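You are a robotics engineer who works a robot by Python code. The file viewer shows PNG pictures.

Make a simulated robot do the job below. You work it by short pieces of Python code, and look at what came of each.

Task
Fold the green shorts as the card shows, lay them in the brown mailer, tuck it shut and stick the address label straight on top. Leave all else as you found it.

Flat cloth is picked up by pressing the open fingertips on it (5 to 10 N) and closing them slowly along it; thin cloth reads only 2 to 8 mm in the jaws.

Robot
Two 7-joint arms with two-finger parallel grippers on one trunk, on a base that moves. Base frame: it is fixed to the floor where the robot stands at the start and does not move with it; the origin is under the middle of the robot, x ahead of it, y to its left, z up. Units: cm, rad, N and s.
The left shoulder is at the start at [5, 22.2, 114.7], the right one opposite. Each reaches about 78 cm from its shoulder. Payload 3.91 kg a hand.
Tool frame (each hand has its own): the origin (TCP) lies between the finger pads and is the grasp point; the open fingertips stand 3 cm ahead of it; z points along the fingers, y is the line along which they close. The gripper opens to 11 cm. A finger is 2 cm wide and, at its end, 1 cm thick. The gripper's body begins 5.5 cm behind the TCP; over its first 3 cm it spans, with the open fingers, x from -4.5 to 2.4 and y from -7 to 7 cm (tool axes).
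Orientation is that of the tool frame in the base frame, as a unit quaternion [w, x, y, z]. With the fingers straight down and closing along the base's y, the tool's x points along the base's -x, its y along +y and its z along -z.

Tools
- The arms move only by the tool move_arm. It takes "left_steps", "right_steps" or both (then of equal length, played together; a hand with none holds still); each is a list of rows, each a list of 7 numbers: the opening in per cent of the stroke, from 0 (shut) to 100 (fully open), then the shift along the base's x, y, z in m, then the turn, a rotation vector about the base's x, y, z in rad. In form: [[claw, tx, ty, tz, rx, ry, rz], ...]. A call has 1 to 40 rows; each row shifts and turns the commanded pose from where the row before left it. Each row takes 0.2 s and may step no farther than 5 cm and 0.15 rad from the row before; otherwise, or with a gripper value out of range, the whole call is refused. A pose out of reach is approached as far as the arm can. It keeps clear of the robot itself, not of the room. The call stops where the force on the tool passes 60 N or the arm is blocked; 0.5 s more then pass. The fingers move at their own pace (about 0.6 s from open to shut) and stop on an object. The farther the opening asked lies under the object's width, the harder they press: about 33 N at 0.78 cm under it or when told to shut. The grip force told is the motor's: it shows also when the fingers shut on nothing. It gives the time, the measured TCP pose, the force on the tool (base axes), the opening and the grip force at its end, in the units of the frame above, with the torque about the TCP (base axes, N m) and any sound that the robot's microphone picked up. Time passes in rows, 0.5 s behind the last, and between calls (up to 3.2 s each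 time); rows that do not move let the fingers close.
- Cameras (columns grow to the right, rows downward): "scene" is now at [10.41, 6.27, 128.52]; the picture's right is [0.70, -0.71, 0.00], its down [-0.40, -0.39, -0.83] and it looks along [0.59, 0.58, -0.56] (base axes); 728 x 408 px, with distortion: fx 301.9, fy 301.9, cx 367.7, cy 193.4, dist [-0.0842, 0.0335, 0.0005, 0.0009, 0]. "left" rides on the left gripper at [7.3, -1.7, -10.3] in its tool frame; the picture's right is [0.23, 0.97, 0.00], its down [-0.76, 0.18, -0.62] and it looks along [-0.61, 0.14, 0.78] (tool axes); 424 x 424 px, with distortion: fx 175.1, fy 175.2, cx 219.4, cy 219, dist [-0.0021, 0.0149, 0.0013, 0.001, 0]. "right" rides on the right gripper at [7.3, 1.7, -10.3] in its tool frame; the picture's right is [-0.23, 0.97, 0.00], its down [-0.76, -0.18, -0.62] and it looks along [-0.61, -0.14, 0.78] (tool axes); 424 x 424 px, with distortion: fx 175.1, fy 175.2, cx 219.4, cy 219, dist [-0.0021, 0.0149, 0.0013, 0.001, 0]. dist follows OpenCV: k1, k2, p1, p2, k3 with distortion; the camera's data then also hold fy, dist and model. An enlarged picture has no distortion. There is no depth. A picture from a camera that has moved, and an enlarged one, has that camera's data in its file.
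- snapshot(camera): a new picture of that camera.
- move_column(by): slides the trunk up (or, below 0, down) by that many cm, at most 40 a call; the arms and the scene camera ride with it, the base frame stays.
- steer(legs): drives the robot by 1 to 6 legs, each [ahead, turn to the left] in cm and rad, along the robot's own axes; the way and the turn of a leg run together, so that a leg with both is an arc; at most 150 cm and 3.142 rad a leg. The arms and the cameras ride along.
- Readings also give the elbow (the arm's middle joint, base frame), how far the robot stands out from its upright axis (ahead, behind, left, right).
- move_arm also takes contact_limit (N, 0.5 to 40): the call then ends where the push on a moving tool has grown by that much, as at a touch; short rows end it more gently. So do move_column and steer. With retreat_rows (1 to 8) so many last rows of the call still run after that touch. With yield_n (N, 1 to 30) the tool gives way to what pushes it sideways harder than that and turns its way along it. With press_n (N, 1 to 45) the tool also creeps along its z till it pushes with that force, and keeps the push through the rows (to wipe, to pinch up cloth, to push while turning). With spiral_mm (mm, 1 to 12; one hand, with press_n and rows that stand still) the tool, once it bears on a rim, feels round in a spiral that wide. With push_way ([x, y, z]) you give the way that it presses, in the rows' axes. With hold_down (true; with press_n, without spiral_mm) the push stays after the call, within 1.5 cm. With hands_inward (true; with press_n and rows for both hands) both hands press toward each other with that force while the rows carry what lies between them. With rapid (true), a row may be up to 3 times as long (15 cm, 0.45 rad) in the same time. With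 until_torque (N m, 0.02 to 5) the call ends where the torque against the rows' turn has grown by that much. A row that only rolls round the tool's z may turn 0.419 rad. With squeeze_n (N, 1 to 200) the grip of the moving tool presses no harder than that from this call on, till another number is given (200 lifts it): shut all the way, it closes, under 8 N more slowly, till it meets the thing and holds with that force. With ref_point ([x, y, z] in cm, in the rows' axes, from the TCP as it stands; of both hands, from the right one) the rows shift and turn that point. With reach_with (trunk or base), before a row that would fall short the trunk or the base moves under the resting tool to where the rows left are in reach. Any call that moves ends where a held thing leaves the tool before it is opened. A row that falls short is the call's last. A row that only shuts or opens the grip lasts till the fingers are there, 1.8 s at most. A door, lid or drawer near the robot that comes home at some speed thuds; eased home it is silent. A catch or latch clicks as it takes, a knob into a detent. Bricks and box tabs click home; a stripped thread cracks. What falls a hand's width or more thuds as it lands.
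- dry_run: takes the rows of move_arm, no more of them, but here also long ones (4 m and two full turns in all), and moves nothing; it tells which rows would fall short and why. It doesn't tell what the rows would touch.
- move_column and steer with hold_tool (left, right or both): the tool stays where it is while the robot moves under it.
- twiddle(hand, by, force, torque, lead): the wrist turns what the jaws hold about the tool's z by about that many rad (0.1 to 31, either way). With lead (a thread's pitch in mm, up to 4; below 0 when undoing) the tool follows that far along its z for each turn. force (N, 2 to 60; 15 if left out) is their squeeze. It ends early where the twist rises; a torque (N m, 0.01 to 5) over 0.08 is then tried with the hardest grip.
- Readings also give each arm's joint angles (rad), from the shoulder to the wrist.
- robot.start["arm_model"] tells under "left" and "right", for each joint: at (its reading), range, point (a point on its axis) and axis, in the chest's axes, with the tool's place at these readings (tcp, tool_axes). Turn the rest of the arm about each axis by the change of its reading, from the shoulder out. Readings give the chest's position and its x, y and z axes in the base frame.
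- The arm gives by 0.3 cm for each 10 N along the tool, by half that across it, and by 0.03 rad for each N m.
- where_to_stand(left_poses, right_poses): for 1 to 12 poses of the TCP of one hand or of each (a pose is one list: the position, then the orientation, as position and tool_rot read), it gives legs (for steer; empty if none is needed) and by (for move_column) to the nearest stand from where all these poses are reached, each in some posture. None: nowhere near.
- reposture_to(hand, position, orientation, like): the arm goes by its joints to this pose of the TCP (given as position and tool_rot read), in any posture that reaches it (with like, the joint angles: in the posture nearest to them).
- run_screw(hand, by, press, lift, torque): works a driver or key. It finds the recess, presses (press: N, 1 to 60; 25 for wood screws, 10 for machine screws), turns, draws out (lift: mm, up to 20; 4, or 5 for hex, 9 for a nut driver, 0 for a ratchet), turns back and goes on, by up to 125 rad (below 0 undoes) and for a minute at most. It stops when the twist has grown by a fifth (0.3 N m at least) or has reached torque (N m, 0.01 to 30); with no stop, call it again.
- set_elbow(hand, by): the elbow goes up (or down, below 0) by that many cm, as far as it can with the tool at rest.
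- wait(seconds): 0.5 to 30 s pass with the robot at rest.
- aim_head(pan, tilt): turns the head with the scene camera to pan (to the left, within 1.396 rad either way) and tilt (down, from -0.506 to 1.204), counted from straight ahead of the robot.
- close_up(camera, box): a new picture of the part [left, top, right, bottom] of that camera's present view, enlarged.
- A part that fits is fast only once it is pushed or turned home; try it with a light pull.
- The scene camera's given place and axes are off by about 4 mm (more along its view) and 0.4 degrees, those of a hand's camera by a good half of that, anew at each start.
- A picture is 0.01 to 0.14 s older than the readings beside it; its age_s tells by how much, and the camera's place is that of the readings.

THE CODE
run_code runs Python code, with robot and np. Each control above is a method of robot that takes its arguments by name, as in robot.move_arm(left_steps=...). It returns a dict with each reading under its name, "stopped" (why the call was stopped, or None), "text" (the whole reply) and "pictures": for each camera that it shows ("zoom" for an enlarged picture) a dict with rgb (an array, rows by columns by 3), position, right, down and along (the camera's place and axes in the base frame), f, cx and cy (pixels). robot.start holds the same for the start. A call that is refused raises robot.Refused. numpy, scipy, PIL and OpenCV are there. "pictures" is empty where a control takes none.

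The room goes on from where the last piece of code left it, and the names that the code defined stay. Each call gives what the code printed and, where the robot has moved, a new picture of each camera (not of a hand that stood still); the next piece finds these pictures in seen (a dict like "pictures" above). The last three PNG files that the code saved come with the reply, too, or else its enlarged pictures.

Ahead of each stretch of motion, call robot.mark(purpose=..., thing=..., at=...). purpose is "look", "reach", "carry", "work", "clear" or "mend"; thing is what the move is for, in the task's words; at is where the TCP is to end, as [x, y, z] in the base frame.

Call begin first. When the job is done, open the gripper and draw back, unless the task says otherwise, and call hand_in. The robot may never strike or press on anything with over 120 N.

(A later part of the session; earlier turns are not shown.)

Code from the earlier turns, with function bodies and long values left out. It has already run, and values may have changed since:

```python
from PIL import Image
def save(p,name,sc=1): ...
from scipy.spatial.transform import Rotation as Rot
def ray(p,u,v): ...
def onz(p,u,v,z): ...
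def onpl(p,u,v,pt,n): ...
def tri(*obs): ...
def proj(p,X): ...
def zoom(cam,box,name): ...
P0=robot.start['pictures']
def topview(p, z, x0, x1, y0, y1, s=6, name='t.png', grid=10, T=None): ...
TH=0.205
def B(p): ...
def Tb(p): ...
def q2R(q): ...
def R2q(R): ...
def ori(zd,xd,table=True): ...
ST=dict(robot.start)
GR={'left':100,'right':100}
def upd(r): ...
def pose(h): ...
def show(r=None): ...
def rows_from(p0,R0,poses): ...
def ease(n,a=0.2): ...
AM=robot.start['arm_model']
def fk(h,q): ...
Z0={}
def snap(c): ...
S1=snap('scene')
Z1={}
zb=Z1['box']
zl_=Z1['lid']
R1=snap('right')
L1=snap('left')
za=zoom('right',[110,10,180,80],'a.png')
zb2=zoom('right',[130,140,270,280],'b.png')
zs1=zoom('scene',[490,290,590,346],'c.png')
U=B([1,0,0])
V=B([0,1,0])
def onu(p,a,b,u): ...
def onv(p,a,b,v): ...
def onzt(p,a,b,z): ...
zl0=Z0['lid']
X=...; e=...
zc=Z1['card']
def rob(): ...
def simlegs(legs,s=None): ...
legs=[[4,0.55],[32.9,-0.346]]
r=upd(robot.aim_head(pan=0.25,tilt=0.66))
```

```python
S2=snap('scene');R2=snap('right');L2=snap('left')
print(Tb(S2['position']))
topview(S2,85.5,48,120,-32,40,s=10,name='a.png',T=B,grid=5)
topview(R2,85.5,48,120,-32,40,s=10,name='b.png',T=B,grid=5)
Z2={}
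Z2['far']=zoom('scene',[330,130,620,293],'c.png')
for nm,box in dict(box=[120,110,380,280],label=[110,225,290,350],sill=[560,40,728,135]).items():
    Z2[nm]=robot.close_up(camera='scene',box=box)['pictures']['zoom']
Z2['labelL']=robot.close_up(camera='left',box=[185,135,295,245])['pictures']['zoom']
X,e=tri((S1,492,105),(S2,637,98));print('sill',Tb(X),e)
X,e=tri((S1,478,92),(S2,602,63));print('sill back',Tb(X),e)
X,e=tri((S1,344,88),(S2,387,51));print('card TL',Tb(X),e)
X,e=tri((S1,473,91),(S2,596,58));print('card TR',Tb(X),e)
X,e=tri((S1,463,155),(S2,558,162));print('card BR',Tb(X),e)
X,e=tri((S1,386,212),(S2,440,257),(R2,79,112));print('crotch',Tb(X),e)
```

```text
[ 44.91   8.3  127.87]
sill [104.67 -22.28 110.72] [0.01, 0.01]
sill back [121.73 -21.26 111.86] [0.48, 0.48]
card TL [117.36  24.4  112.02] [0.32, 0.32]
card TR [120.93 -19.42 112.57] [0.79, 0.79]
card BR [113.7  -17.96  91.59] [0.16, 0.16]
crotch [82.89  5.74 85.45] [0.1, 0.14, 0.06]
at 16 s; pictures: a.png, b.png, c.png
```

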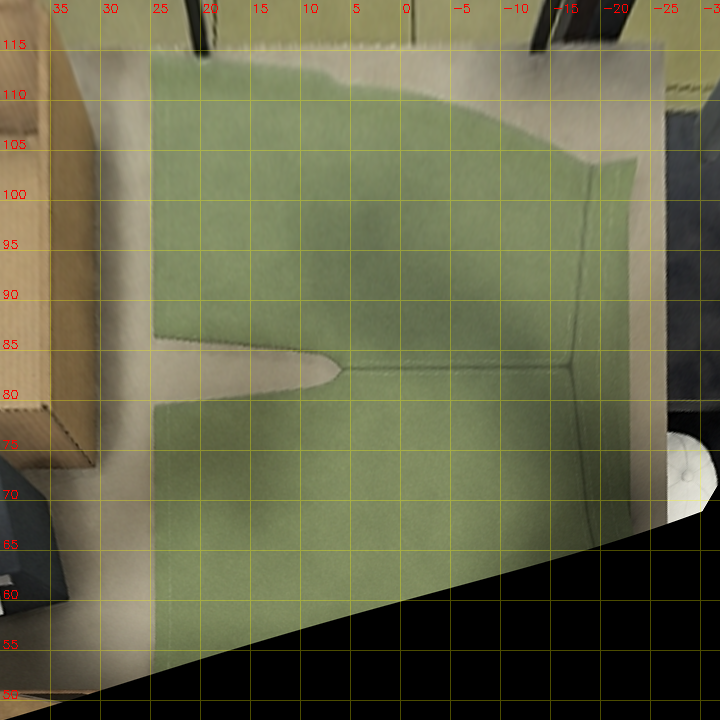

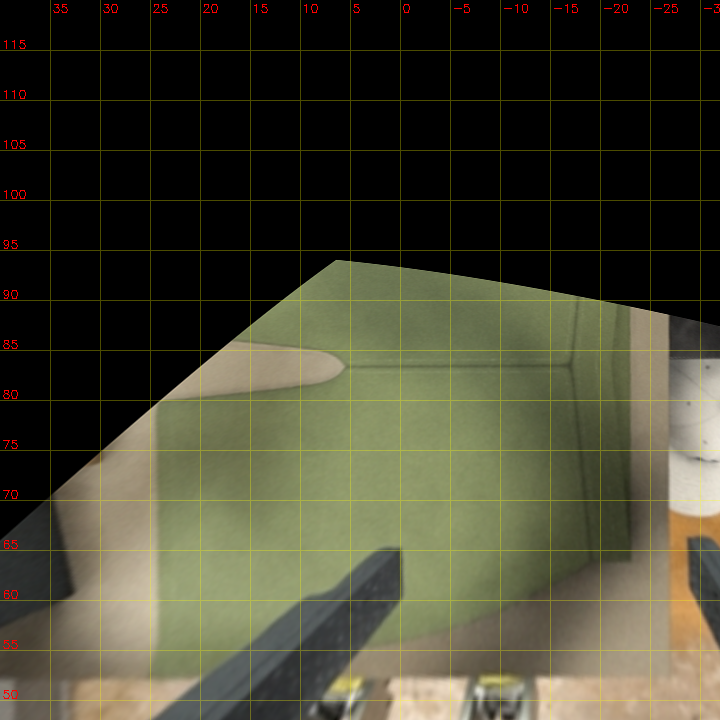

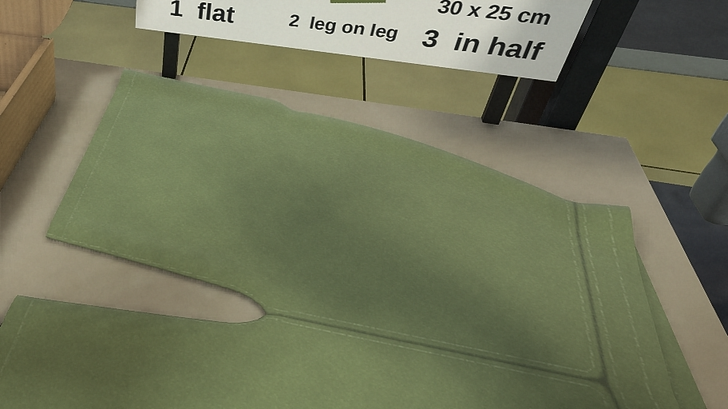

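```python
Z2['wing']=zoom('scene',[150,0,430,158],'a.png')
save(Z2['box'],'b.png');save(Z2['labelL'],'c.png')
def ik(h,p,Rm,q0,it=200,wq=0.0):
    rg=np.array(AM[h]['range']);q=np.array(q0,float)
    for k in range(it):
        P,M,pts,axs=fk(h,q)
        e=np.r_[(p-P),20*Rot.from_matrix(Rm@M.T).as_rotvec()]
        if np.linalg.norm(e)<0.02: break
        J=np.array([np.r_[np.cross(a,P-c),20*a] for c,a in zip(pts,axs)]).T
        dq=J.T@np.linalg.solve(J@J.T+2*np.eye(6),e)
        dq*=min(1,0.15/np.abs(dq).max())
        q=np.clip(q+dq,rg[:,0]+.02,rg[:,1]-.02)
    return q,np.linalg.norm(e),pts
def ikT(h,pT,R,stand,zc,q0):
    u,v,hd=stand;Rc=Rot.from_rotvec([0,0,TH+hd]).as_matrix();c=B([u,v,zc])
    q,e,pts=ik(h,Rc.T@(B(pT)-c),Rc.T@R.as_matrix(),q0)
    return q,round(float(e),2),Tb(pts@Rc.T+c)
def tilt(deg,yaw=0):
    a=np.radians(deg);y=np.radians(yaw);d=np.array([np.cos(y),np.sin(y),0])
    return ori(d*np.sin(a)+[0,0,-np.cos(a)],d*np.cos(a)+[0,0,np.sin(a)])
def zT(R): return Tb(R.apply([0,0,1]))
def tcp_of_tip(tip,R): return np.array(tip,float)-3*zT(R)
qL0=[1.9,.5,1.6,1.2,1.2,1.2,-.5];qR0=ST['right_joint angles']
print(ikT('left',[70,25,105],tilt(0),(32.6,5.6,0),114.6,[2.29,.87,2.03,1.79,1.11,1.6,-.82])[:2],ikT('left',[70,25,105],tilt(0),(32.6,5.6,0),114.6,ST['left_joint angles'])[:2])
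for hd in(-0.12,-0.2,-0.26):
  for zc in(114.6,108):
    print(hd,zc,'L',[(d,ikT('left',tcp_of_tip([112,19.5,86],tilt(d)),tilt(d),(32.55,5.6,hd),zc,[2.29,.87,2.03,1.79,1.11,1.6,-.82])[1]) for d in(35,40,45,50)],
     'R',[(d,ikT('right',tcp_of_tip([102,-19,86],tilt(d)),tilt(d),(32.55,5.6,hd),zc,qR0)[1]) for d in(25,30,35,40)])
```

```text
(array([ 2.76, -0.38,  2.55,  2.11,  0.83,  1.03, -0.66]), 11.39) (array([-1.13,  2.02,  2.08,  2.05, -0.93,  1.69, -2.98]), 47.13)
-0.12 114.6 L [(35, 1.69), (40, 0.56), (45, 0.01), (50, 0.01)] R [(25, 0.02), (30, 0.02), (35, 0.0), (40, 0.0)]
-0.12 108 L [(35, 0.97), (40, 0.01), (45, 0.02), (50, 0.01)] R [(25, 0.01), (30, 0.01), (35, 0.01), (40, 0.01)]
-0.2 114.6 L [(35, 0.15), (40, 0.01), (45, 0.01), (50, 0.01)] R [(25, 1.37), (30, 0.07), (35, 0.01), (40, 0.0)]
-0.2 108 L [(35, 0.01), (40, 0.02), (45, 0.02), (50, 0.01)] R [(25, 0.86), (30, 0.02), (35, 0.0), (40, 0.01)]
-0.26 114.6 L [(35, 0.01), (40, 0.0), (45, 0.01), (50, 0.02)] R [(25, 2.49), (30, 1.25), (35, 0.02), (40, 0.01)]
-0.26 108 L [(35, 0.0), (40, 0.01), (45, 0.01), (50, 0.01)] R [(25, 1.94), (30, 0.58), (35, 0.02), (40, 0.01)]
at 16 s; pictures: a.png, b.png, c.png
```

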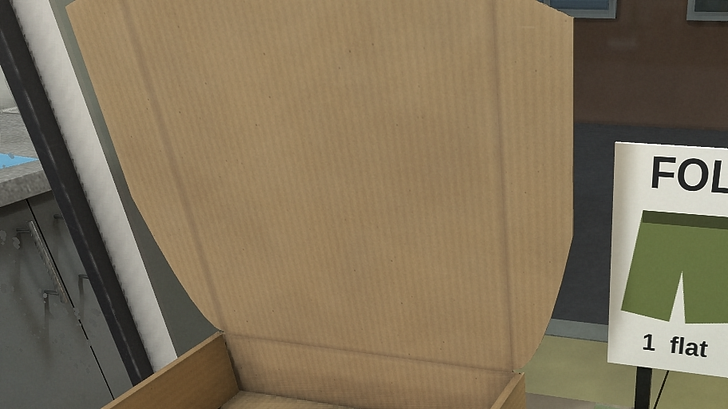

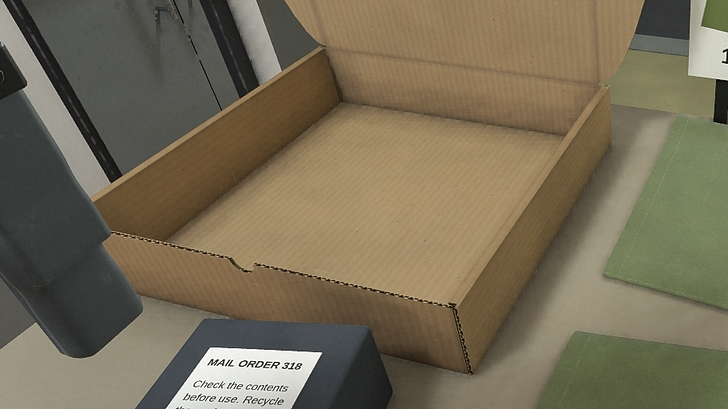

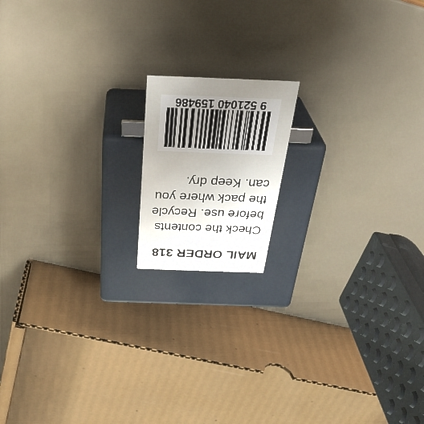

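```python
zw=Z2['wing']
for nm,a,b in [('wingRt',(537,125),(573,17)),('wingRm',(543,254),(573,237)),('wingLt',(208,124),(66,5)),('wingLm',(240,247),(133,200)),('hingeR',(517,345),(524,373)),('hingeL',(301,334),(221,333))]:
    X,e=tri((zl_,*a),(zw,*b));print(nm,Tb(X),e)
for a in [(573,237),(562,280),(550,317),(535,350),(523,370)]: print(onu(zw,*a,107))
zb3=Z2['box']
for nm,a,b in [('FRt',(481,198),(454,305)),('FRb',(492,277),(472,373)),('BRt',(604,45),(608,85)),('notchL',(254,184),(231,258)),('notchR',(279,186),(255,264)),('BLt',(298,31),(323,46))]:
    X,e=tri((zb,*a),(zb3,*b));print(nm,Tb(X),e)
# left arm: paths to a pre-grasp pose, equivalent relative to the present stand
def rel(pT,R,stand):
    # pose that has the same relation to the present stand as (pT,R) has to 'stand'
    u,v,h=rob();d=h-stand[2];Rz=Rot.from_rotvec([0,0,d])
    return Rz.apply(np.array(pT)-[stand[0],stand[1],0])+[u,v,0],Rz*R
pL,RL=pose('left')
tgt,Rt=rel([102,18,98],tilt(40),(32.55,5.6,-0.2))
print(tgt)
for sgn in(1,-1):
    n=30;s=ease(n);ps=[]
    yaw0=np.degrees(rob()[2])+180; yaw1=np.degrees(rob()[2]+0.2)
    if sgn==1: yaw0-=360
    for k in s:
        y=yaw0+(yaw1-yaw0)*k
        Rk=Rot.from_rotvec(B(Rot.from_rotvec([0,0,np.radians(yaw1)]).apply([0,-np.radians(40)*k*k,0])))*tilt(0,y)
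        ps.append((60,pL+(B(tgt)-pL)*k,Rk))
    rows=rows_from(pL,RL,ps);print(np.linalg.norm(np.array(rows)[:,4:],axis=1).max(),(ps[-1][2]*Rt.inv()).magnitude())
    print(sgn,robot.dry_run(left_steps=rows)['text'])
```

```text
wingRt [106.18  25.43 122.76] [0.05, 0.05]
wingRm [111.18  26.81 105.11] [0.07, 0.07]
wingLt [107.38  72.55 122.42] [0.13, 0.13]
wingLm [107.92  73.14 105.5 ] [0.19, 0.19]
hingeR [107.67  30.84  92.05] [0.02, 0.02]
hingeL [105.12  64.58  93.06] [0.15, 0.15]
[107.    25.57 106.55]
[107.    26.59 102.55]
[107.    27.78  98.81]
[107.    29.37  95.16]
[107.    30.71  92.76]
FRt [73.92 30.98 92.03] [0.06, 0.06]
FRb [73.95 31.01 84.49] [0.06, 0.06]
BRt [107.91  30.95  91.96] [0.13, 0.13]
notchL [73.81 50.19 91.76] [0.01, 0.01]
notchR [73.77 47.95 91.77] [0.03, 0.03]
BLt [107.63  66.83  91.86] [0.15, 0.15]
[97.24 33.64 98.  ]
0.13851847707044224 3.5552944978238407e-16
1 left hand would fall short: row 28, 29 (row 28: joint 1, 2 at its end (1 is at the shoulder); short by 0.7 cm and 0.035 rad; another posture of the arm reaches the last pose; with reach_with the robot looks for a place from which the rows are in reach)
0.1239880042339322 3.5552944978238407e-16
-1 left hand would fall short: row 10, 11, 12, 13, 14, 15, 16, 17, 18, 19, 20, 21, 22, 23, 24, 25, 26, 27, 28, 29, 30 (row 10: joint 7 at its end (1 is at the shoulder); short by 0.5 cm and 0.035 rad; another posture of the arm reaches the last pose; with reach_with the robot looks for a place from which the rows are in reach)
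at 16 s; pictures: scene
```

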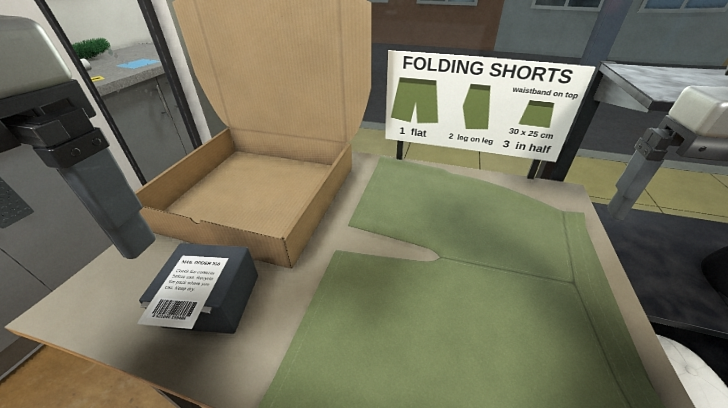

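```python
import itertools
qr=np.array(qR0);pr,Mr,ptr,_=fk('right',qr)
best=[]
for sg in itertools.product((1,-1),repeat=4):
    q=qr*np.array([1,1,sg[0],1,sg[1],sg[2],sg[3]])
    p,M,pts,_=fk('left',q)
    best.append((np.linalg.norm(p-pr*[1,-1,1])+np.linalg.norm(pts[3]-ptr[3]*[1,-1,1])+10*np.linalg.norm(M[:,0]-Mr[:,0]*[1,-1,1]),sg))
best.sort();print(best[:3])
MIR=np.array([1,1,best[0][1][0],1,*best[0][1][1:]])
stand=(32.55,5.6,-0.2)
qs=np.array(ST['left_joint angles'])
def jpath(h,qa,qb,stand,zc=114.6):
    Rc=Rot.from_rotvec([0,0,TH+stand[2]]).as_matrix();c=B([stand[0],stand[1],zc])
    for k in np.linspace(0,1,9):
        p,M,pts,_=fk(h,qa+(qb-qa)*k);print('  ',round(k,2),Tb(Rc@p+c),'z',Tb(Rc@M[:,2]),'elb',Tb(Rc@pts[3]+c))
for tg,d in (([88,19,103],30),([98,18,100],38)):
    q,e,pts=ikT('left',tg,tilt(d),stand,114.6,qr*MIR);print(q,e,pts[3]);jpath('left',qs,q,stand)
q,e,pts=ikT('left',tcp_of_tip([112,19.5,86],tilt(40)),tilt(40),stand,114.6,q);print(q,e,pts[3])
```

```text
[(np.float64(0.02445502208766393), (1, 1, 1, 1)), (np.float64(14.604167824960948), (1, 1, 1, -1)), (np.float64(31.973229871372723), (1, -1, -1, -1))]
[ 2.16  0.83 -2.17  1.88 -1.75  1.13  1.27] 0.0 [ 63.95  43.18 125.56]
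   0.0 [ 59.    27.24 116.19] z [-0. -0. -1.] elb [ 44.17  51.55 130.46]
   0.12 [ 62.97  29.3  115.22] z [ 0.08 -0.2  -0.98] elb [ 43.59  54.17 125.32]
   0.25 [ 67.    30.11 113.18] z [ 0.13 -0.35 -0.93] elb [ 45.01  55.49 120.35]
   0.38 [ 71.02  28.97 110.52] z [ 0.16 -0.45 -0.88] elb [ 48.12  55.49 116.44]
   0.5 [ 74.75  26.   107.82] z [ 0.17 -0.48 -0.86] elb [ 52.32  54.32 114.3 ]
   0.62 [ 77.96  22.14 105.4 ] z [ 0.18 -0.45 -0.87] elb [ 56.8   52.2  114.29]
   0.75 [ 80.84  18.82 103.4 ] z [ 0.23 -0.36 -0.9 ] elb [ 60.7   49.45 116.42]
   0.88 [ 84.    17.46 102.25] z [ 0.34 -0.2  -0.92] elb [ 63.26  46.35 120.38]
   1.0 [ 88.  19. 103.] z [ 0.5  -0.   -0.87] elb [ 63.95  43.18 125.56]
[ 1.98  0.66 -2.18  1.52 -1.87  0.92  1.22] 0.01 [ 67.72  38.52 123.19]
   0.0 [ 59.    27.24 116.19] z [-0. -0. -1.] elb [ 44.17  51.55 130.46]
   0.12 [ 64.51  29.29 115.6 ] z [ 0.1  -0.25 -0.96] elb [ 44.15  54.29 124.9 ]
   0.25 [ 70.12  30.54 113.33] z [ 0.17 -0.42 -0.89] elb [ 46.1   55.5  119.54]
   0.38 [ 75.64  29.7  109.72] z [ 0.21 -0.52 -0.83] elb [ 49.7   55.16 115.28]
   0.5 [ 80.66  26.58 105.62] z [ 0.22 -0.54 -0.81] elb [ 54.34  53.42 112.81]
   0.62 [ 84.91  22.26 101.79] z [ 0.24 -0.49 -0.84] elb [ 59.23  50.55 112.51]
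   0.75 [88.69 18.49 98.84] z [ 0.3  -0.38 -0.88] elb [ 63.53  46.88 114.39]
   0.88 [92.85 16.85 97.72] z [ 0.43 -0.2  -0.88] elb [ 66.54  42.77 118.14]
   1.0 [ 98.  18. 100.] z [ 0.62 -0.   -0.79] elb [ 67.72  38.52 123.19]
[ 1.48  0.31 -2.04  0.52 -1.58  0.63  0.62] 0.0 [ 71.45  27.81 111.07]
at 16 s; pictures: none, as the robot has not moved
```

```python
from scipy.spatial.transform import Slerp
from scipy.interpolate import CubicSpline
def poseT(h):
    p,R=pose(h);return Tb(p),R
def path(h,way,n,g=None,a=0.2,start=None):
    # way: list of (pT,R[,g]); smooth curve through them in n rows
    p0,R0=poseT(h) if start is None else start
    P=[p0]+[np.array(w[0],float) for w in way];Rs=[R0]+[w[1] for w in way]
    G=[GR[h]]
    for w in way: G.append(w[2] if len(w)>2 else (g if g is not None else G[-1]))
    d=[max(np.linalg.norm(P[i+1]-P[i]),25*(Rs[i+1]*Rs[i].inv()).magnitude(),1e-3) for i in range(len(way))]
    t=np.r_[0,np.cumsum(d)];t/=t[-1];s=np.clip(ease(n,a),0,1)
    if len(P)>2:
        from scipy.interpolate import PchipInterpolator
        pp=PchipInterpolator(t,np.array(P))(s)
    else: pp=P[0]+np.outer(s,P[1]-P[0])
    rr=Slerp(t,Rot.concatenate(Rs))(s);gg=np.interp(s,t,G)
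    return rows_from(B(p0),R0,[(gg[i],B(pp[i]),rr[i]) for i in range(n)])
def chk(rows):
    a=np.array(rows);return round(np.linalg.norm(a[:,1:4],axis=1).max()*100,2),round(np.linalg.norm(a[:,4:],axis=1).max(),3)
def go(l=None,r=None,dry=False,quiet=False,**kw):
    k={}
    if l is not None: k['left_steps']=l
    if r is not None: k['right_steps']=r
    if dry:
        print([chk(x) for x in k.values()],robot.dry_run(**k)['text']);return
    res=upd(robot.move_arm(**k,**kw))
    if l is not None: GR['left']=l[-1][0]
    if r is not None: GR['right']=r[-1][0]
    if not quiet or res['stopped']: show(res)
    return res
def mark(p,t,at): robot.mark(purpose=p,thing=t,at=[round(float(x),1) for x in B(at)])
mark('reach','green shorts (far leg corners)',[98,18,100])
r=upd(robot.steer(legs=[[0,-0.235]]));show(r);print(rob())
q,e,pts=ikT('left',[98,18,100],tilt(38),rob(),114.6,qr);print(q,e)
r=upd(robot.reposture_to(hand='left',position=list(B([98,18,100])),orientation=R2q(tilt(38)),like=list(q)));show(r)
RLp,RRp=tilt(40),tilt(34)
tl=tcp_of_tip([112.0,19.5,88.0],RLp);tr=tcp_of_tip([102.1,-18.5,88.0],RRp)
l=path('left',[(tl,RLp,55)],14);rr=path('right',[([90,-20,99],tilt(28),65),(tr,RRp,55)],14)
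go(l,rr,dry=True)
```

```text
stopped: None | t 17.7
left T [ 59.03  27.29 116.24] z [ 0.  0. -1.] x [-0.98  0.2   0.  ] F [-0.25  0.26  1.8 ] w 11.0 gf 0.1 elb [ 44.25  51.68 130.5 ] q [ 0.28  2.11  0.46  2.33 -0.67  1.68 -2.28]
right T [ 68.82 -26.26 109.98] z [-0. -0. -1.] x [ 0.98 -0.2  -0.  ] F [ 0.46 -1.22  0.9 ] w 11.0 gf 0.0 elb [ 44.4  -41.41 127.5 ] q [ 2.29  0.87 -2.03  1.79 -1.11  1.6   0.82]
chest [ 32.52   5.73 114.63] robot [30.67, 12.69, -0.0] out [52.0, 29.0, 55.0, 51.0]
  > stops so far: 1
(np.float64(32.61106765440485), np.float64(6.1808790992729765), -0.205)
[ 1.98  0.66 -2.18  1.52 -1.88  0.93  1.23] 0.01
stopped: None | t 22.6
left T [ 98.    17.99 100.03] z [ 0.62 -0.   -0.79] x [ 0.79 -0.    0.62] F [-0.42  0.91 -0.4 ] w 11.0 gf 0.0 elb [ 67.88  39.1  122.1 ] q [ 1.93  0.69 -2.1   1.52 -1.91  0.96  1.2 ]
right T [ 68.78 -26.26 110.  ] z [-0. -0. -1.] x [ 0.98 -0.2  -0.  ] F [-0.32 -0.55  1.1 ] w 11.0 gf 0.0 elb [ 44.32 -41.29 127.7 ] q [ 2.3   0.87 -2.05  1.79 -1.11  1.59  0.81]
chest [ 32.51   5.74 114.62] robot [30.67, 12.69, -0.0] out [66.0, 29.0, 47.0, 51.0]
  > stops so far: 1
[(np.float64(1.29), np.float64(0.003)), (np.float64(3.24), np.float64(0.068))] every row is in reach
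at 23 s; pictures: scene, right, left
```

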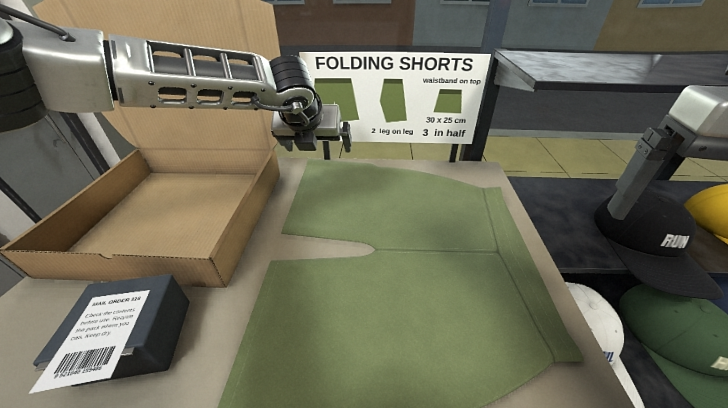

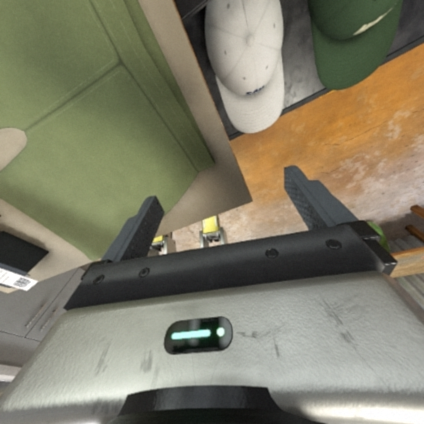

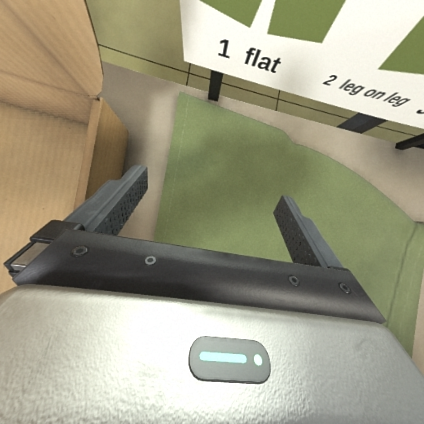

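```python
L3=snap('left');S3=snap('scene')
topview(L3,85.5,92,122,-5,40,s=16,name='a.png',T=B,grid=5)
zz=zoom('left',[60,0,260,200],'b.png')
print('corner',onzt(L3,180,92,85.5),'cardleg',onzt(L3,213,101,85),'cardBL',Tb(tri((L3,185,62),(S2,385,138))[0]),'boxBR',Tb(tri((L3,100,99),(zb3,608,85))[0]))
```

```text
corner [115.26  25.    85.5 ] cardleg [115.63  19.98  85.  ] cardBL [115.56  24.03  90.57] boxBR [107.8   31.25  92.15]
at 23 s; pictures: a.png, b.png
```

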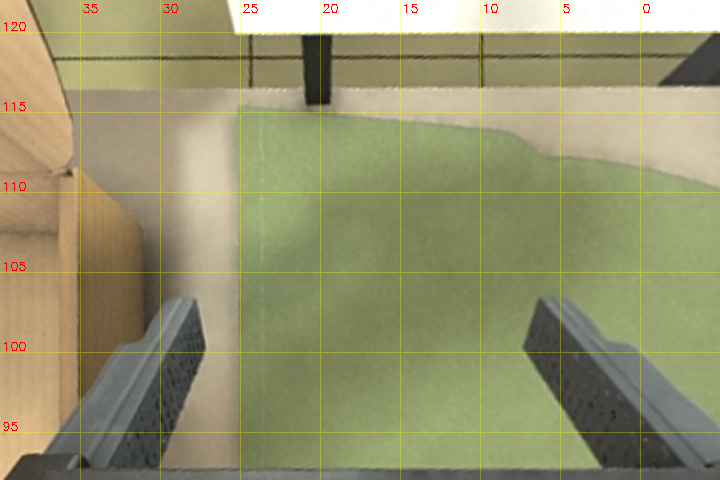

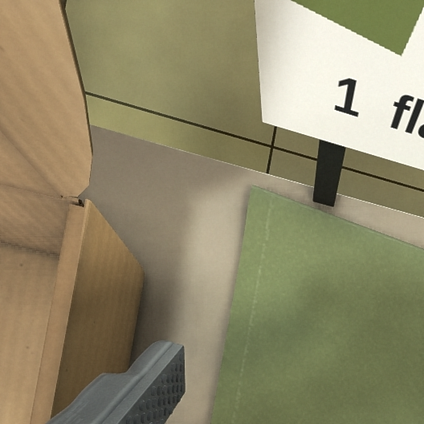

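```python
tl=tcp_of_tip([112.8,19.5,87.8],RLp);tr=tcp_of_tip([102.6,-18.5,87.8],RRp)
l=path('left',[([105,18.8,95],tilt(39),60),(tl,RLp,55)],16);rr=path('right',[([90,-20,99],tilt(28),65),(tr,RRp,55)],16)
go(l,rr,dry=True)
mark('reach','green shorts (far leg corners)',tl)
go(l,rr);
```

```text
[(np.float64(1.19), np.float64(0.003)), (np.float64(2.87), np.float64(0.061))] every row is in reach
stopped: stopped in row 13 (right hand): the force on the tool passed its limit at 60 N (the readings are from after the stop); the commanded pose is now the measured one | t 25.4
left T [107.27  19.16  93.19] z [ 0.63 -0.   -0.78] x [ 0.78 -0.    0.63] F [0.62 1.51 0.4 ] w 6.29 gf 0.1 elb [ 71.03  32.62 116.  ] q [ 1.65  0.47 -2.06  0.91 -1.76  0.74  0.87]
right T [ 92.1  -19.61  97.55] z [ 0.49  0.   -0.87] x [ 0.87 -0.    0.49] F [-3.46 -0.92  2.6 ] w 6.7 gf 0.0 elb [ 57.81 -32.45 120.5 ] q [ 1.81  0.41 -2.01  1.24 -1.56  0.9   0.69]
chest [ 32.51   5.74 114.67] robot [30.67, 12.7, -0.0] out [74.0, 29.0, 41.0, 40.0]
  > left joints allow a turn about the tool's z of: [3.84, -2.094]
  > right joints allow a turn about the tool's z of: [2.269, -3.665]
  > stops so far: 2, the hardest at 60 N
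  > stopped in row 13 (right hand): the force on the tool passed its limit at 60 N (the readings are from after the stop); the commanded pose is now the measured one
at 25 s; hardest force stop 60 N; pictures: scene, right, left
```

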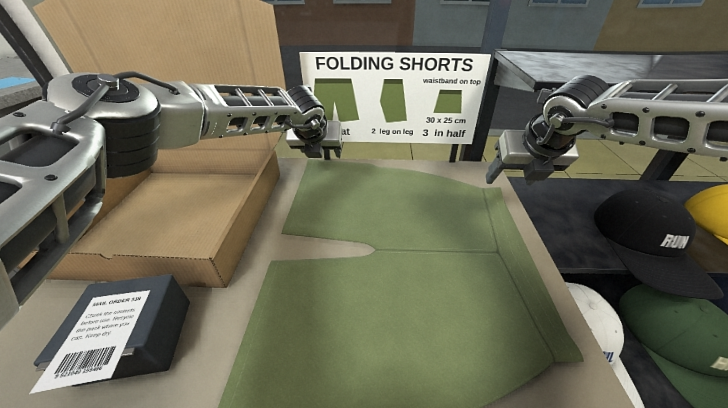

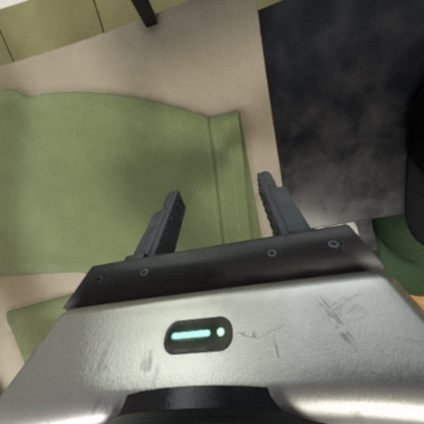

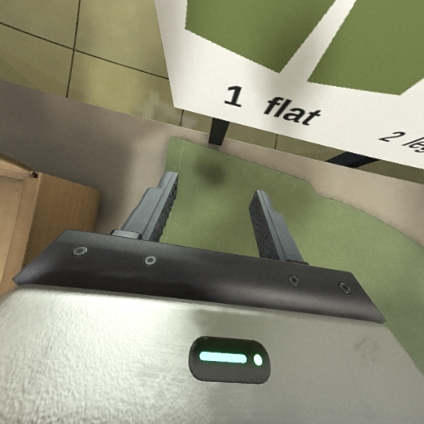

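```python
S4=snap('scene');R4=snap('right')
zs4=zoom('scene',[470,30,650,190],'a.png')
save(Z2['sill'],'b.png')
im=Image.fromarray(S1['rgb']).crop((460,70,600,150)).resize((840,480),Image.LANCZOS);im.save('c.png')
p=np.array([68.78,-26.26,110.]);cum=p+Tb(np.cumsum(np.array(rr)[:,1:4],0)*100);print(cum[8:14])
print(Tb(R4['position']))
```

```text
[[ 87.95 -20.39 100.3 ]
 [ 90.26 -19.95  98.83]
 [ 92.53 -19.56  97.26]
 [ 94.76 -19.21  95.57]
 [ 96.94 -18.9   93.79]
 [ 98.95 -18.67  92.06]]
[ 93.54 -21.36 110.07]
at 25 s; pictures: a.png, b.png, c.png
```

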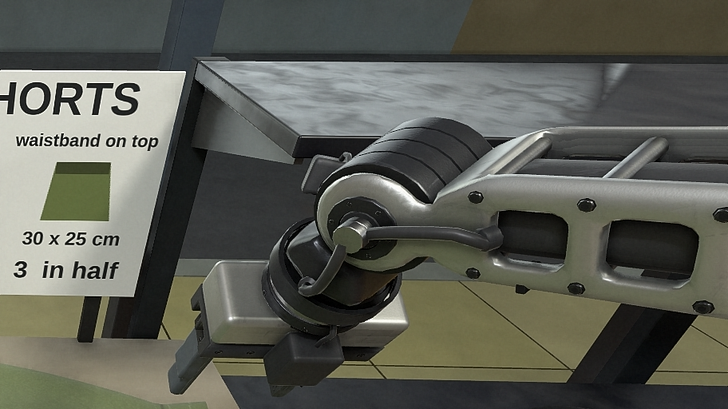

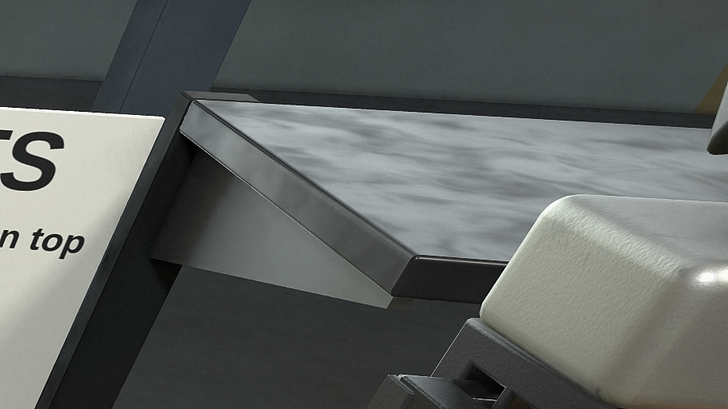

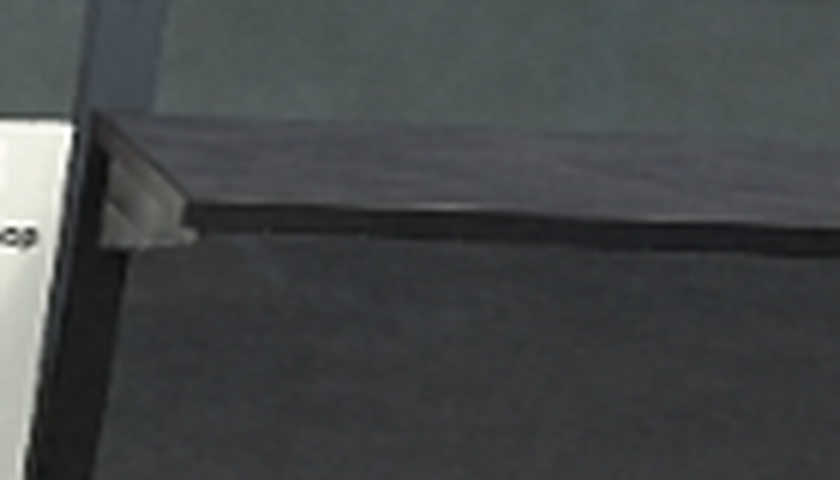

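```python
s1=lambda a,b:(460+(a+.5)/6-.5,70+(b+.5)/6-.5)
zs2=Z2['sill']
for nm,a,b,c in [('corner top',(188,202),(416,256),(301,137)),('corner bot',(183,229),(392,296),(293,156)),('back top',(95,115),(195,100),(198,60)),('bracket back bot',(100,245),(152,259),(192,147))]:
    X,e=tri((S1,*s1(*a)),(zs2,*b),(zs4,*c));print(nm,Tb(X),e)
for u in (96,98,100,104): print(u,onu(zs4,301,137,u),onu(zs4,293,156,u))
print('camera housing',[onu(zs4,*a,95) for a in [(316,156),(302,188),(345,154)]])
print('rear box',[onu(zs4,*a,84) for a in [(265,355),(275,392),(343,368),(335,338)]])
zoom('scene',[515,70,575,110],'a.png');
```

```text
corner top [ 95.23 -19.64 113.21] [0.15, 0.14, 0.08]
corner bot [ 95.18 -19.58 111.96] [0.05, 0.01, 0.04]
back top [115.88 -19.08 113.47] [0.15, 0.09, 0.07]
bracket back bot [114.86 -20.09 106.52] [0.16, 0.06, 0.11]
96 [ 96.   -20.11 112.98] [ 96.   -20.02 111.73]
98 [ 98.   -21.12 112.39] [ 98.   -21.02 111.1 ]
100 [100.   -22.12 111.81] [100.   -22.01 110.46]
104 [104.   -24.12 110.63] [104.   -24.01 109.19]
camera housing [array([ 95.  , -20.99, 112.08]), array([ 95.  , -20.84, 109.93]), array([ 95.  , -22.8 , 112.23])]
rear box [array([ 84.  , -16.44, 103.5 ]), array([ 84.  , -17.93, 100.76]), array([ 84.  , -21.42, 102.7 ]), array([ 84.  , -20.14, 104.83])]
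at 25 s; pictures: a.png
```

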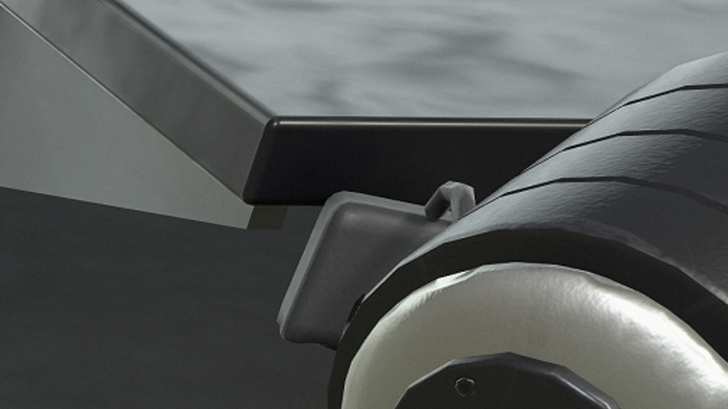

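```python
topview(R4,85.4,85,115,-32,8,s=16,name='a.png',T=B,grid=5)
print('waist corner',onzt(R4,240,111,85.4),onzt(R4,207,116,85.4))
l=path('left',[(tl,RLp,55)],14);rr=path('right',[([91,-19.3,94.5],tilt(31),58),([93.5,-19,91.5],tilt(33),55),(tr,RRp,55)],14)
go(l,rr,dry=True)
mark('mend','green shorts (far leg corners)',tr)
go(l,rr,contact_limit=20);
```

```text
waist corner [103.13 -23.14  85.4 ] [103.6  -18.84  85.4 ]
[(np.float64(0.4), np.float64(0.001)), (np.float64(1.4), np.float64(0.012))] every row is in reach
stopped: None | t 31.8
left T [110.82  19.5   90.03] z [ 0.64  0.   -0.77] x [ 0.77 -0.    0.64] F [-0.16 -0.27  1.2 ] w 5.98 gf 0.1 elb [ 71.48  26.91 111.1 ] q [ 1.47  0.28 -1.94  0.43 -1.59  0.68  0.53]
right T [100.89 -18.53  90.3 ] z [ 0.55  0.   -0.83] x [ 0.83 -0.    0.55] F [-0.73 -0.56  1.7 ] w 6.11 gf 0.1 elb [ 62.16 -21.81 111.5 ] q [ 1.48  0.02 -1.87  0.42 -1.47  0.8   0.25]
chest [ 32.51   5.75 114.67] robot [30.67, 12.7, -0.0] out [77.0, 29.0, 35.0, 29.0]
  > left joints allow a turn about the tool's z of: [3.491, -2.443]
  > right joints allow a turn about the tool's z of: [2.793, -3.142]
  > stops so far: 2, the hardest at 60 N
at 32 s; pictures: scene, right, left, a.png
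```

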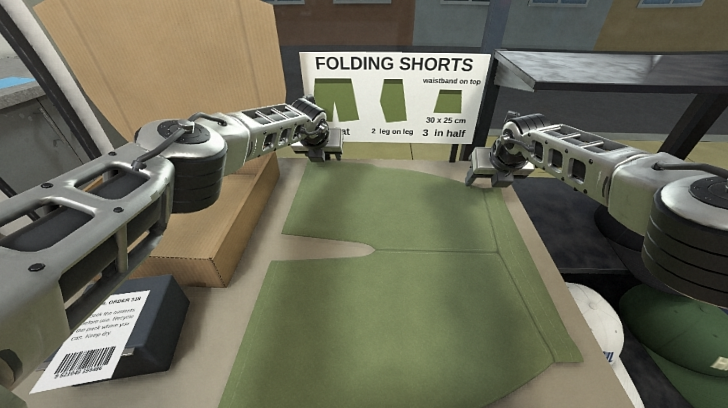

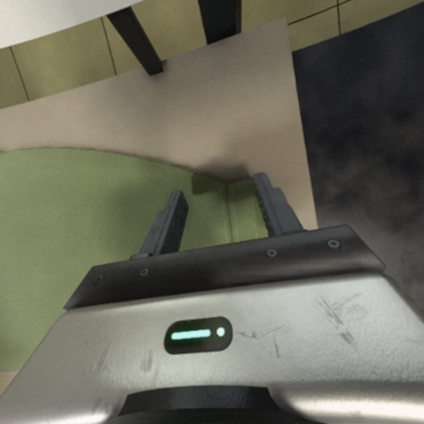

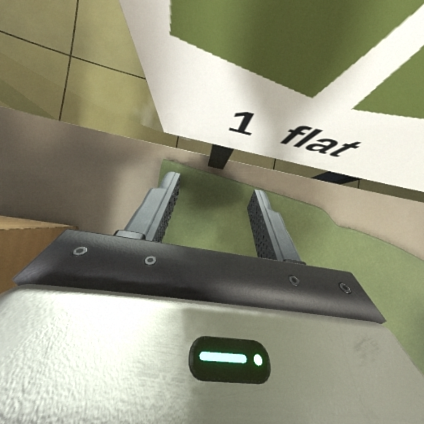

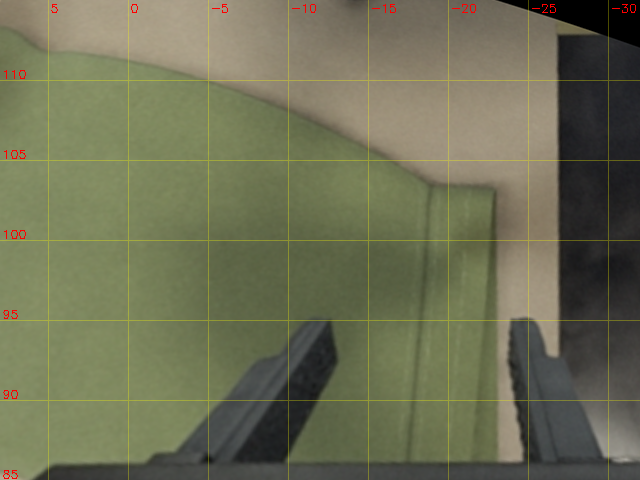

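```python
def lin(g0,g1,d,n,rv=(0,0,0)):
    d=B(d)/100/n;rv=B(rv)/n
    return [[float(g0+(g1-g0)*(i+1)/n),*map(float,d),*map(float,rv)] for i in range(n)]
def tip(h):
    p,R=poseT(h);return p+3*zT(R)
mark('work','green shorts (pinch far leg)',tl-[0,0,1.8])
l=lin(55,55,[0,0,-1.0],2)+lin(55,55,[0,0,0],4);rr=lin(55,55,[-0.4,0.5,-1.0],2)+lin(55,55,[0,0,0],4)
go(l,rr,press_n=8,push_way=[0,0,-1]);print(tip('left'),tip('right'))
```

```text
stopped: None | t 33.5
left T [110.95  19.46  88.15] z [ 0.65 -0.   -0.76] x [ 0.76 -0.    0.65] F [-1.33  2.42  7.7 ] w 5.98 gf 0.0 elb [ 71.15  24.84 109.2 ] q [ 1.41  0.21 -1.89  0.27 -1.54  0.65  0.42]
right T [100.44 -18.05  88.79] z [ 0.55 -0.   -0.83] x [ 0.83 -0.    0.55] F [-0.12 -0.59  0.7 ] w 6.11 gf 0.0 elb [ 62.12 -22.01 110.9 ] q [ 1.46  0.03 -1.89  0.46 -1.49  0.76  0.3 ]
chest [ 32.42   5.73 114.68] robot [30.67, 12.7, -0.0] out [77.0, 29.0, 34.0, 29.0]
  > left joints allow a turn about the tool's z of: [3.491, -2.793]
  > right joints allow a turn about the tool's z of: [2.618, -3.316]
  > stops so far: 2, the hardest at 60 N
[112.89  19.46  85.86] [102.1  -18.06  86.29]
at 34 s; pictures: scene, right, left
```

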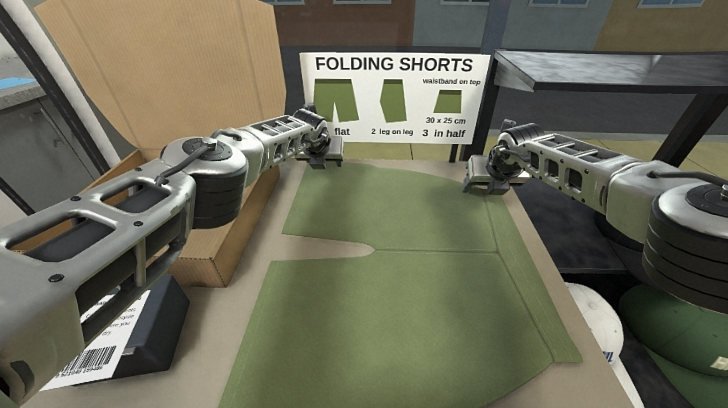

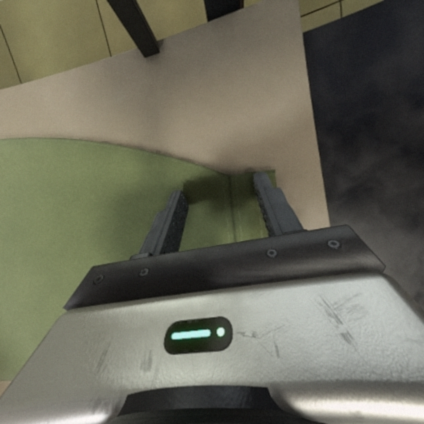

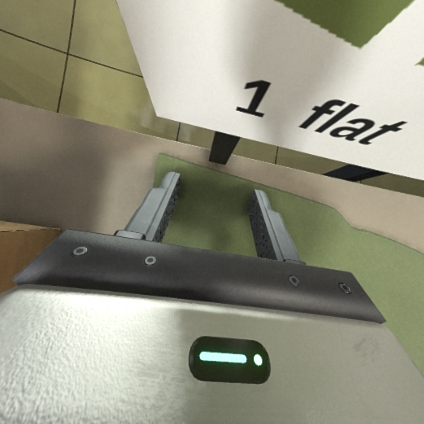

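```python
res=go(None,lin(55,55,[0,0,-0.3],1)+lin(55,55,[0,0,0],4),press_n=8,push_way=[0,0,-1]);print(tip('left'),tip('right'))
```

```text
stopped: None | t 34.9
left T [110.94  19.46  88.16] z [ 0.65 -0.   -0.76] x [ 0.76 -0.    0.65] F [-0.22  2.39  6.9 ] w 5.98 gf 0.1 elb [ 71.13  24.74 109.1 ] q [ 1.4   0.21 -1.89  0.27 -1.54  0.65  0.42]
right T [100.54 -17.98  88.28] z [ 0.56 -0.01 -0.83] x [0.83 0.   0.56] F [ 0.11 -0.94  7.1 ] w 5.98 gf 0.1 elb [ 62.12 -21.5  110.4 ] q [ 1.45  0.01 -1.89  0.43 -1.49  0.75  0.29]
chest [ 32.39   5.75 114.68] robot [30.68, 12.7, -0.0] out [77.0, 29.0, 34.0, 29.0]
  > right joints allow a turn about the tool's z of: [2.618, -3.316]
  > stops so far: 2, the hardest at 60 N
[112.88  19.46  85.87] [102.23 -18.01  85.8 ]
at 35 s; pictures: scene, right
```

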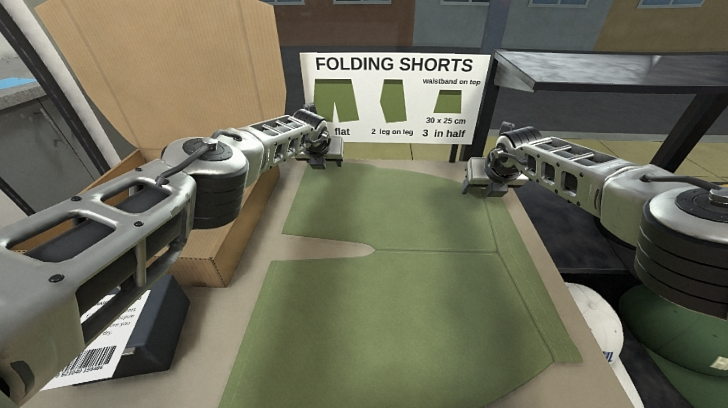

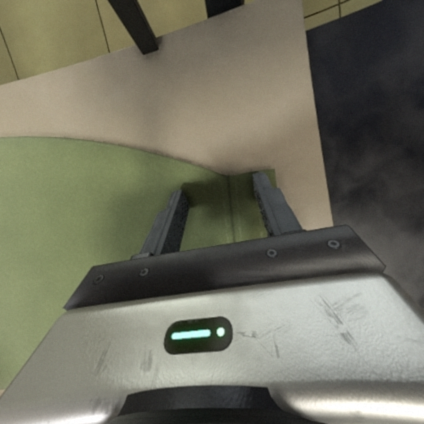

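```python
l=lin(55,4,[0,-2.6,-0.05],13)+lin(0,0,[0,0,0],2);rr=lin(55,4,[0,2.6,-0.05],13)+lin(0,0,[0,0,0],2)
go(l,rr);print(tip('left'),tip('right'))
```

```text
stopped: None | t 37.7
left T [110.78  17.6   88.16] z [ 0.65  0.   -0.76] x [0.76 0.   0.65] F [-0.18  2.08  5.7 ] w 1.21 gf 0.4 elb [ 70.79  22.15 108.6 ] q [ 1.39  0.11 -1.95  0.15 -1.44  0.66  0.37]
right T [100.59 -15.97  88.29] z [ 0.56 -0.01 -0.83] x [0.83 0.   0.56] F [ 0.35 -3.24  7.3 ] w 1.3 gf 4.0 elb [ 62.29 -20.2  110.4 ] q [ 1.45 -0.03 -1.9   0.41 -1.51  0.76  0.33]
chest [ 32.38   5.74 114.77] robot [30.67, 12.69, -0.0] out [77.0, 29.0, 32.0, 29.0]
  > left hand out of reach, approached as far as the arm can: row 11 (row 11: the arm is stretched; short by 0.3 cm and 0.0 rad)
  > left joints allow a turn about the tool's z of: [3.491, -2.618]
  > right joints allow a turn about the tool's z of: [2.618, -3.316]
  > stops so far: 2, the hardest at 60 N
[112.72  17.6   85.87] [102.26 -15.99  85.8 ]
at 38 s; pictures: scene, right, left
```

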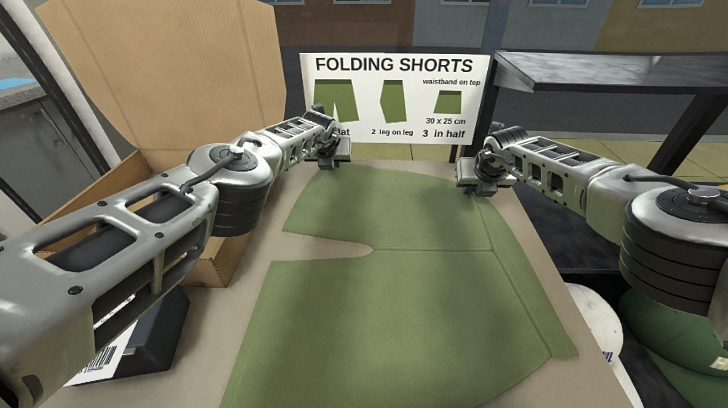

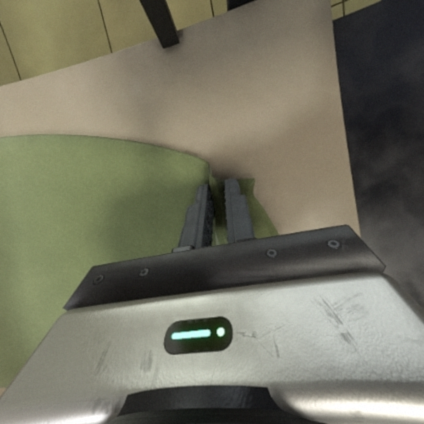

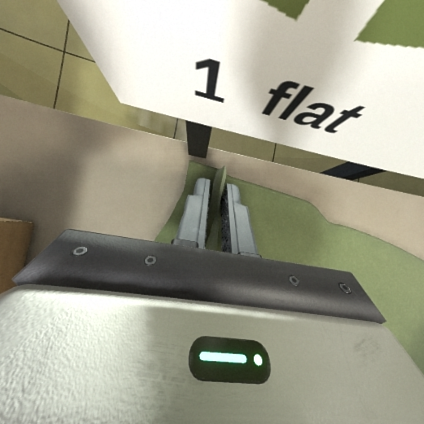

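```python
go(lin(5,0,[0,0,0],2),lin(5,0,[0,0,0],2));print(tip('left'),tip('right'))
zoom('left',[160,130,290,260],'a.png');zoom('right',[160,130,290,260],'b.png');
```

```text
stopped: None | t 38.6
left T [110.77  17.47  88.16] z [ 0.65 -0.   -0.76] x [0.76 0.   0.65] F [-0.81  2.01  6.1 ] w 0.47 gf 33.2 elb [ 70.77  22.06 108.6 ] q [ 1.39  0.11 -1.95  0.15 -1.44  0.66  0.37]
right T [100.55 -15.82  88.3 ] z [ 0.56 -0.01 -0.83] x [0.83 0.   0.56] F [ 0.03 -0.82  7.5 ] w 0.84 gf 28.7 elb [ 62.27 -20.3  110.5 ] q [ 1.45 -0.03 -1.91  0.42 -1.51  0.76  0.34]
chest [ 32.38   5.75 114.76] robot [30.67, 12.7, -0.0] out [77.0, 29.0, 32.0, 29.0]
  > left joints allow a turn about the tool's z of: [3.491, -2.618]
  > right joints allow a turn about the tool's z of: [2.618, -3.316]
  > stops so far: 2, the hardest at 60 N
[112.72  17.47  85.88] [102.24 -15.84  85.82]
at 39 s; pictures: scene, right, left, a.png, b.png
```

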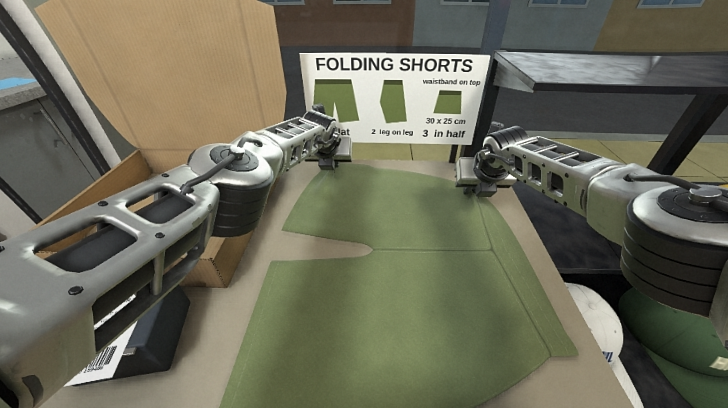

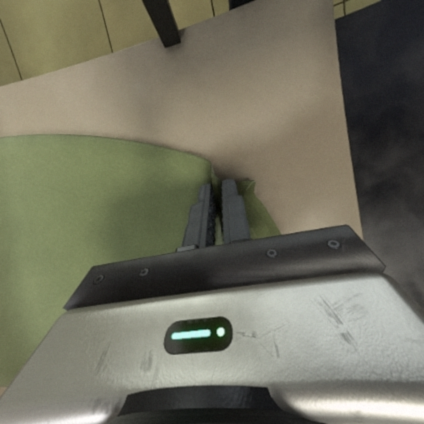

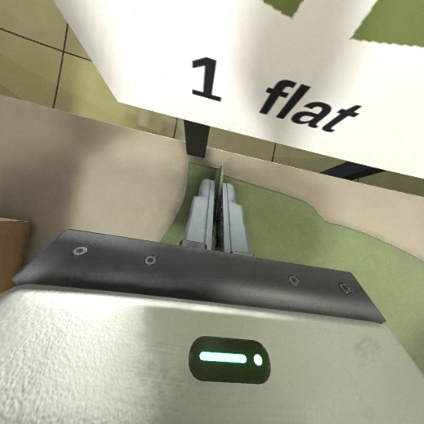

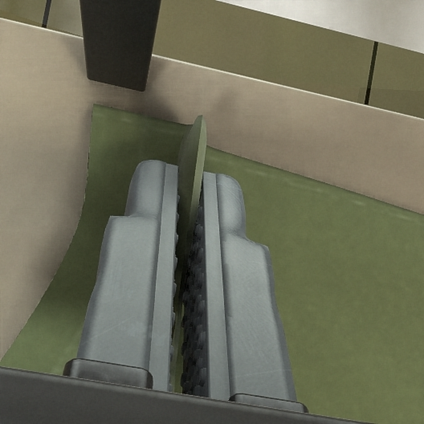

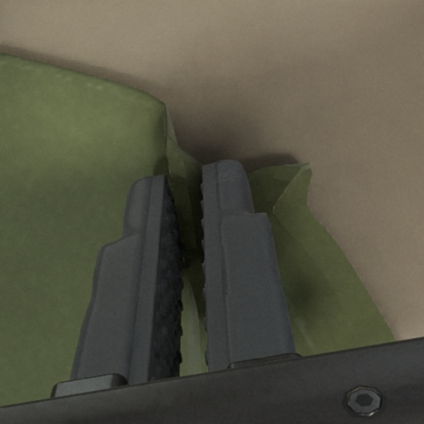

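```python
def W(tp,d,yaw=0,g=None):
    R=tilt(d,yaw);w=(tcp_of_tip(tp,R),R);return w if g is None else w+(g,)
def pathT(h,way,ts,n,a=0.2):
    # like path, with given times (0..1) of the waypoints
    from scipy.interpolate import PchipInterpolator
    p0,R0=poseT(h);P=[p0]+[np.array(w[0],float) for w in way];Rs=[R0]+[w[1] for w in way];G=[GR[h]]
    for w in way: G.append(w[2] if len(w)>2 else G[-1])
    t=np.r_[0,ts];s=np.clip(ease(n,a),0,1)
    pp=PchipInterpolator(t,np.array(P))(s);rr=Slerp(t,Rot.concatenate(Rs))(s);gg=np.interp(s,t,G)
    return rows_from(B(p0),R0,[(gg[i],B(pp[i]),rr[i]) for i in range(n)])
ts=[.15,.4,.72,1]
l=pathT('left',[W([110,17.3,89],41),W([103,17.2,96],44),W([93,17.2,104],48),W([84,17.2,107.5],52)],ts,20)
rr=pathT('right',[W([100.3,-15.7,87.6],35),W([95.5,-15.6,91],39),W([89,-15.6,96],45),W([83.5,-15.6,99],50)],ts,20)
go(l,rr,dry=True)
mark('work','green shorts (fold leg on leg)',W([84,17.2,107.5],52)[0])
go(l,rr);print(tip('left'),tip('right'))
```

```text
[(np.float64(2.44), np.float64(0.015)), (np.float64(1.55), np.float64(0.019))] every row is in reach
stopped: None | t 43.0
left T [ 81.52  17.23 108.91] z [ 0.78 -0.   -0.62] x [ 0.62 -0.    0.78] F [-0.25  0.77 -0.8 ] w 0.47 gf 33.1 elb [ 61.75  44.97 127.1 ] q [ 2.29  0.89 -2.11  2.32 -2.14  1.33  1.7 ]
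right T [ 81.13 -15.56 100.44] z [ 0.76  0.01 -0.65] x [ 0.65 -0.    0.76] F [ 0.47 -0.2   1.1 ] w 0.37 gf 32.9 elb [ 52.09 -38.31 123.2 ] q [ 1.97  0.66 -2.1   2.05 -2.37  0.95  1.57]
chest [ 32.51   5.74 114.68] robot [30.67, 12.69, -0.0] out [55.0, 29.0, 51.0, 46.0]
  > left joints allow a turn about the tool's z of: [4.887, -1.396]
  > right joints allow a turn about the tool's z of: [2.443, -4.887]
  > stops so far: 2, the hardest at 60 N
[ 83.87  17.22 107.04] [ 83.41 -15.54  98.49]
at 43 s; pictures: scene, right, left
```

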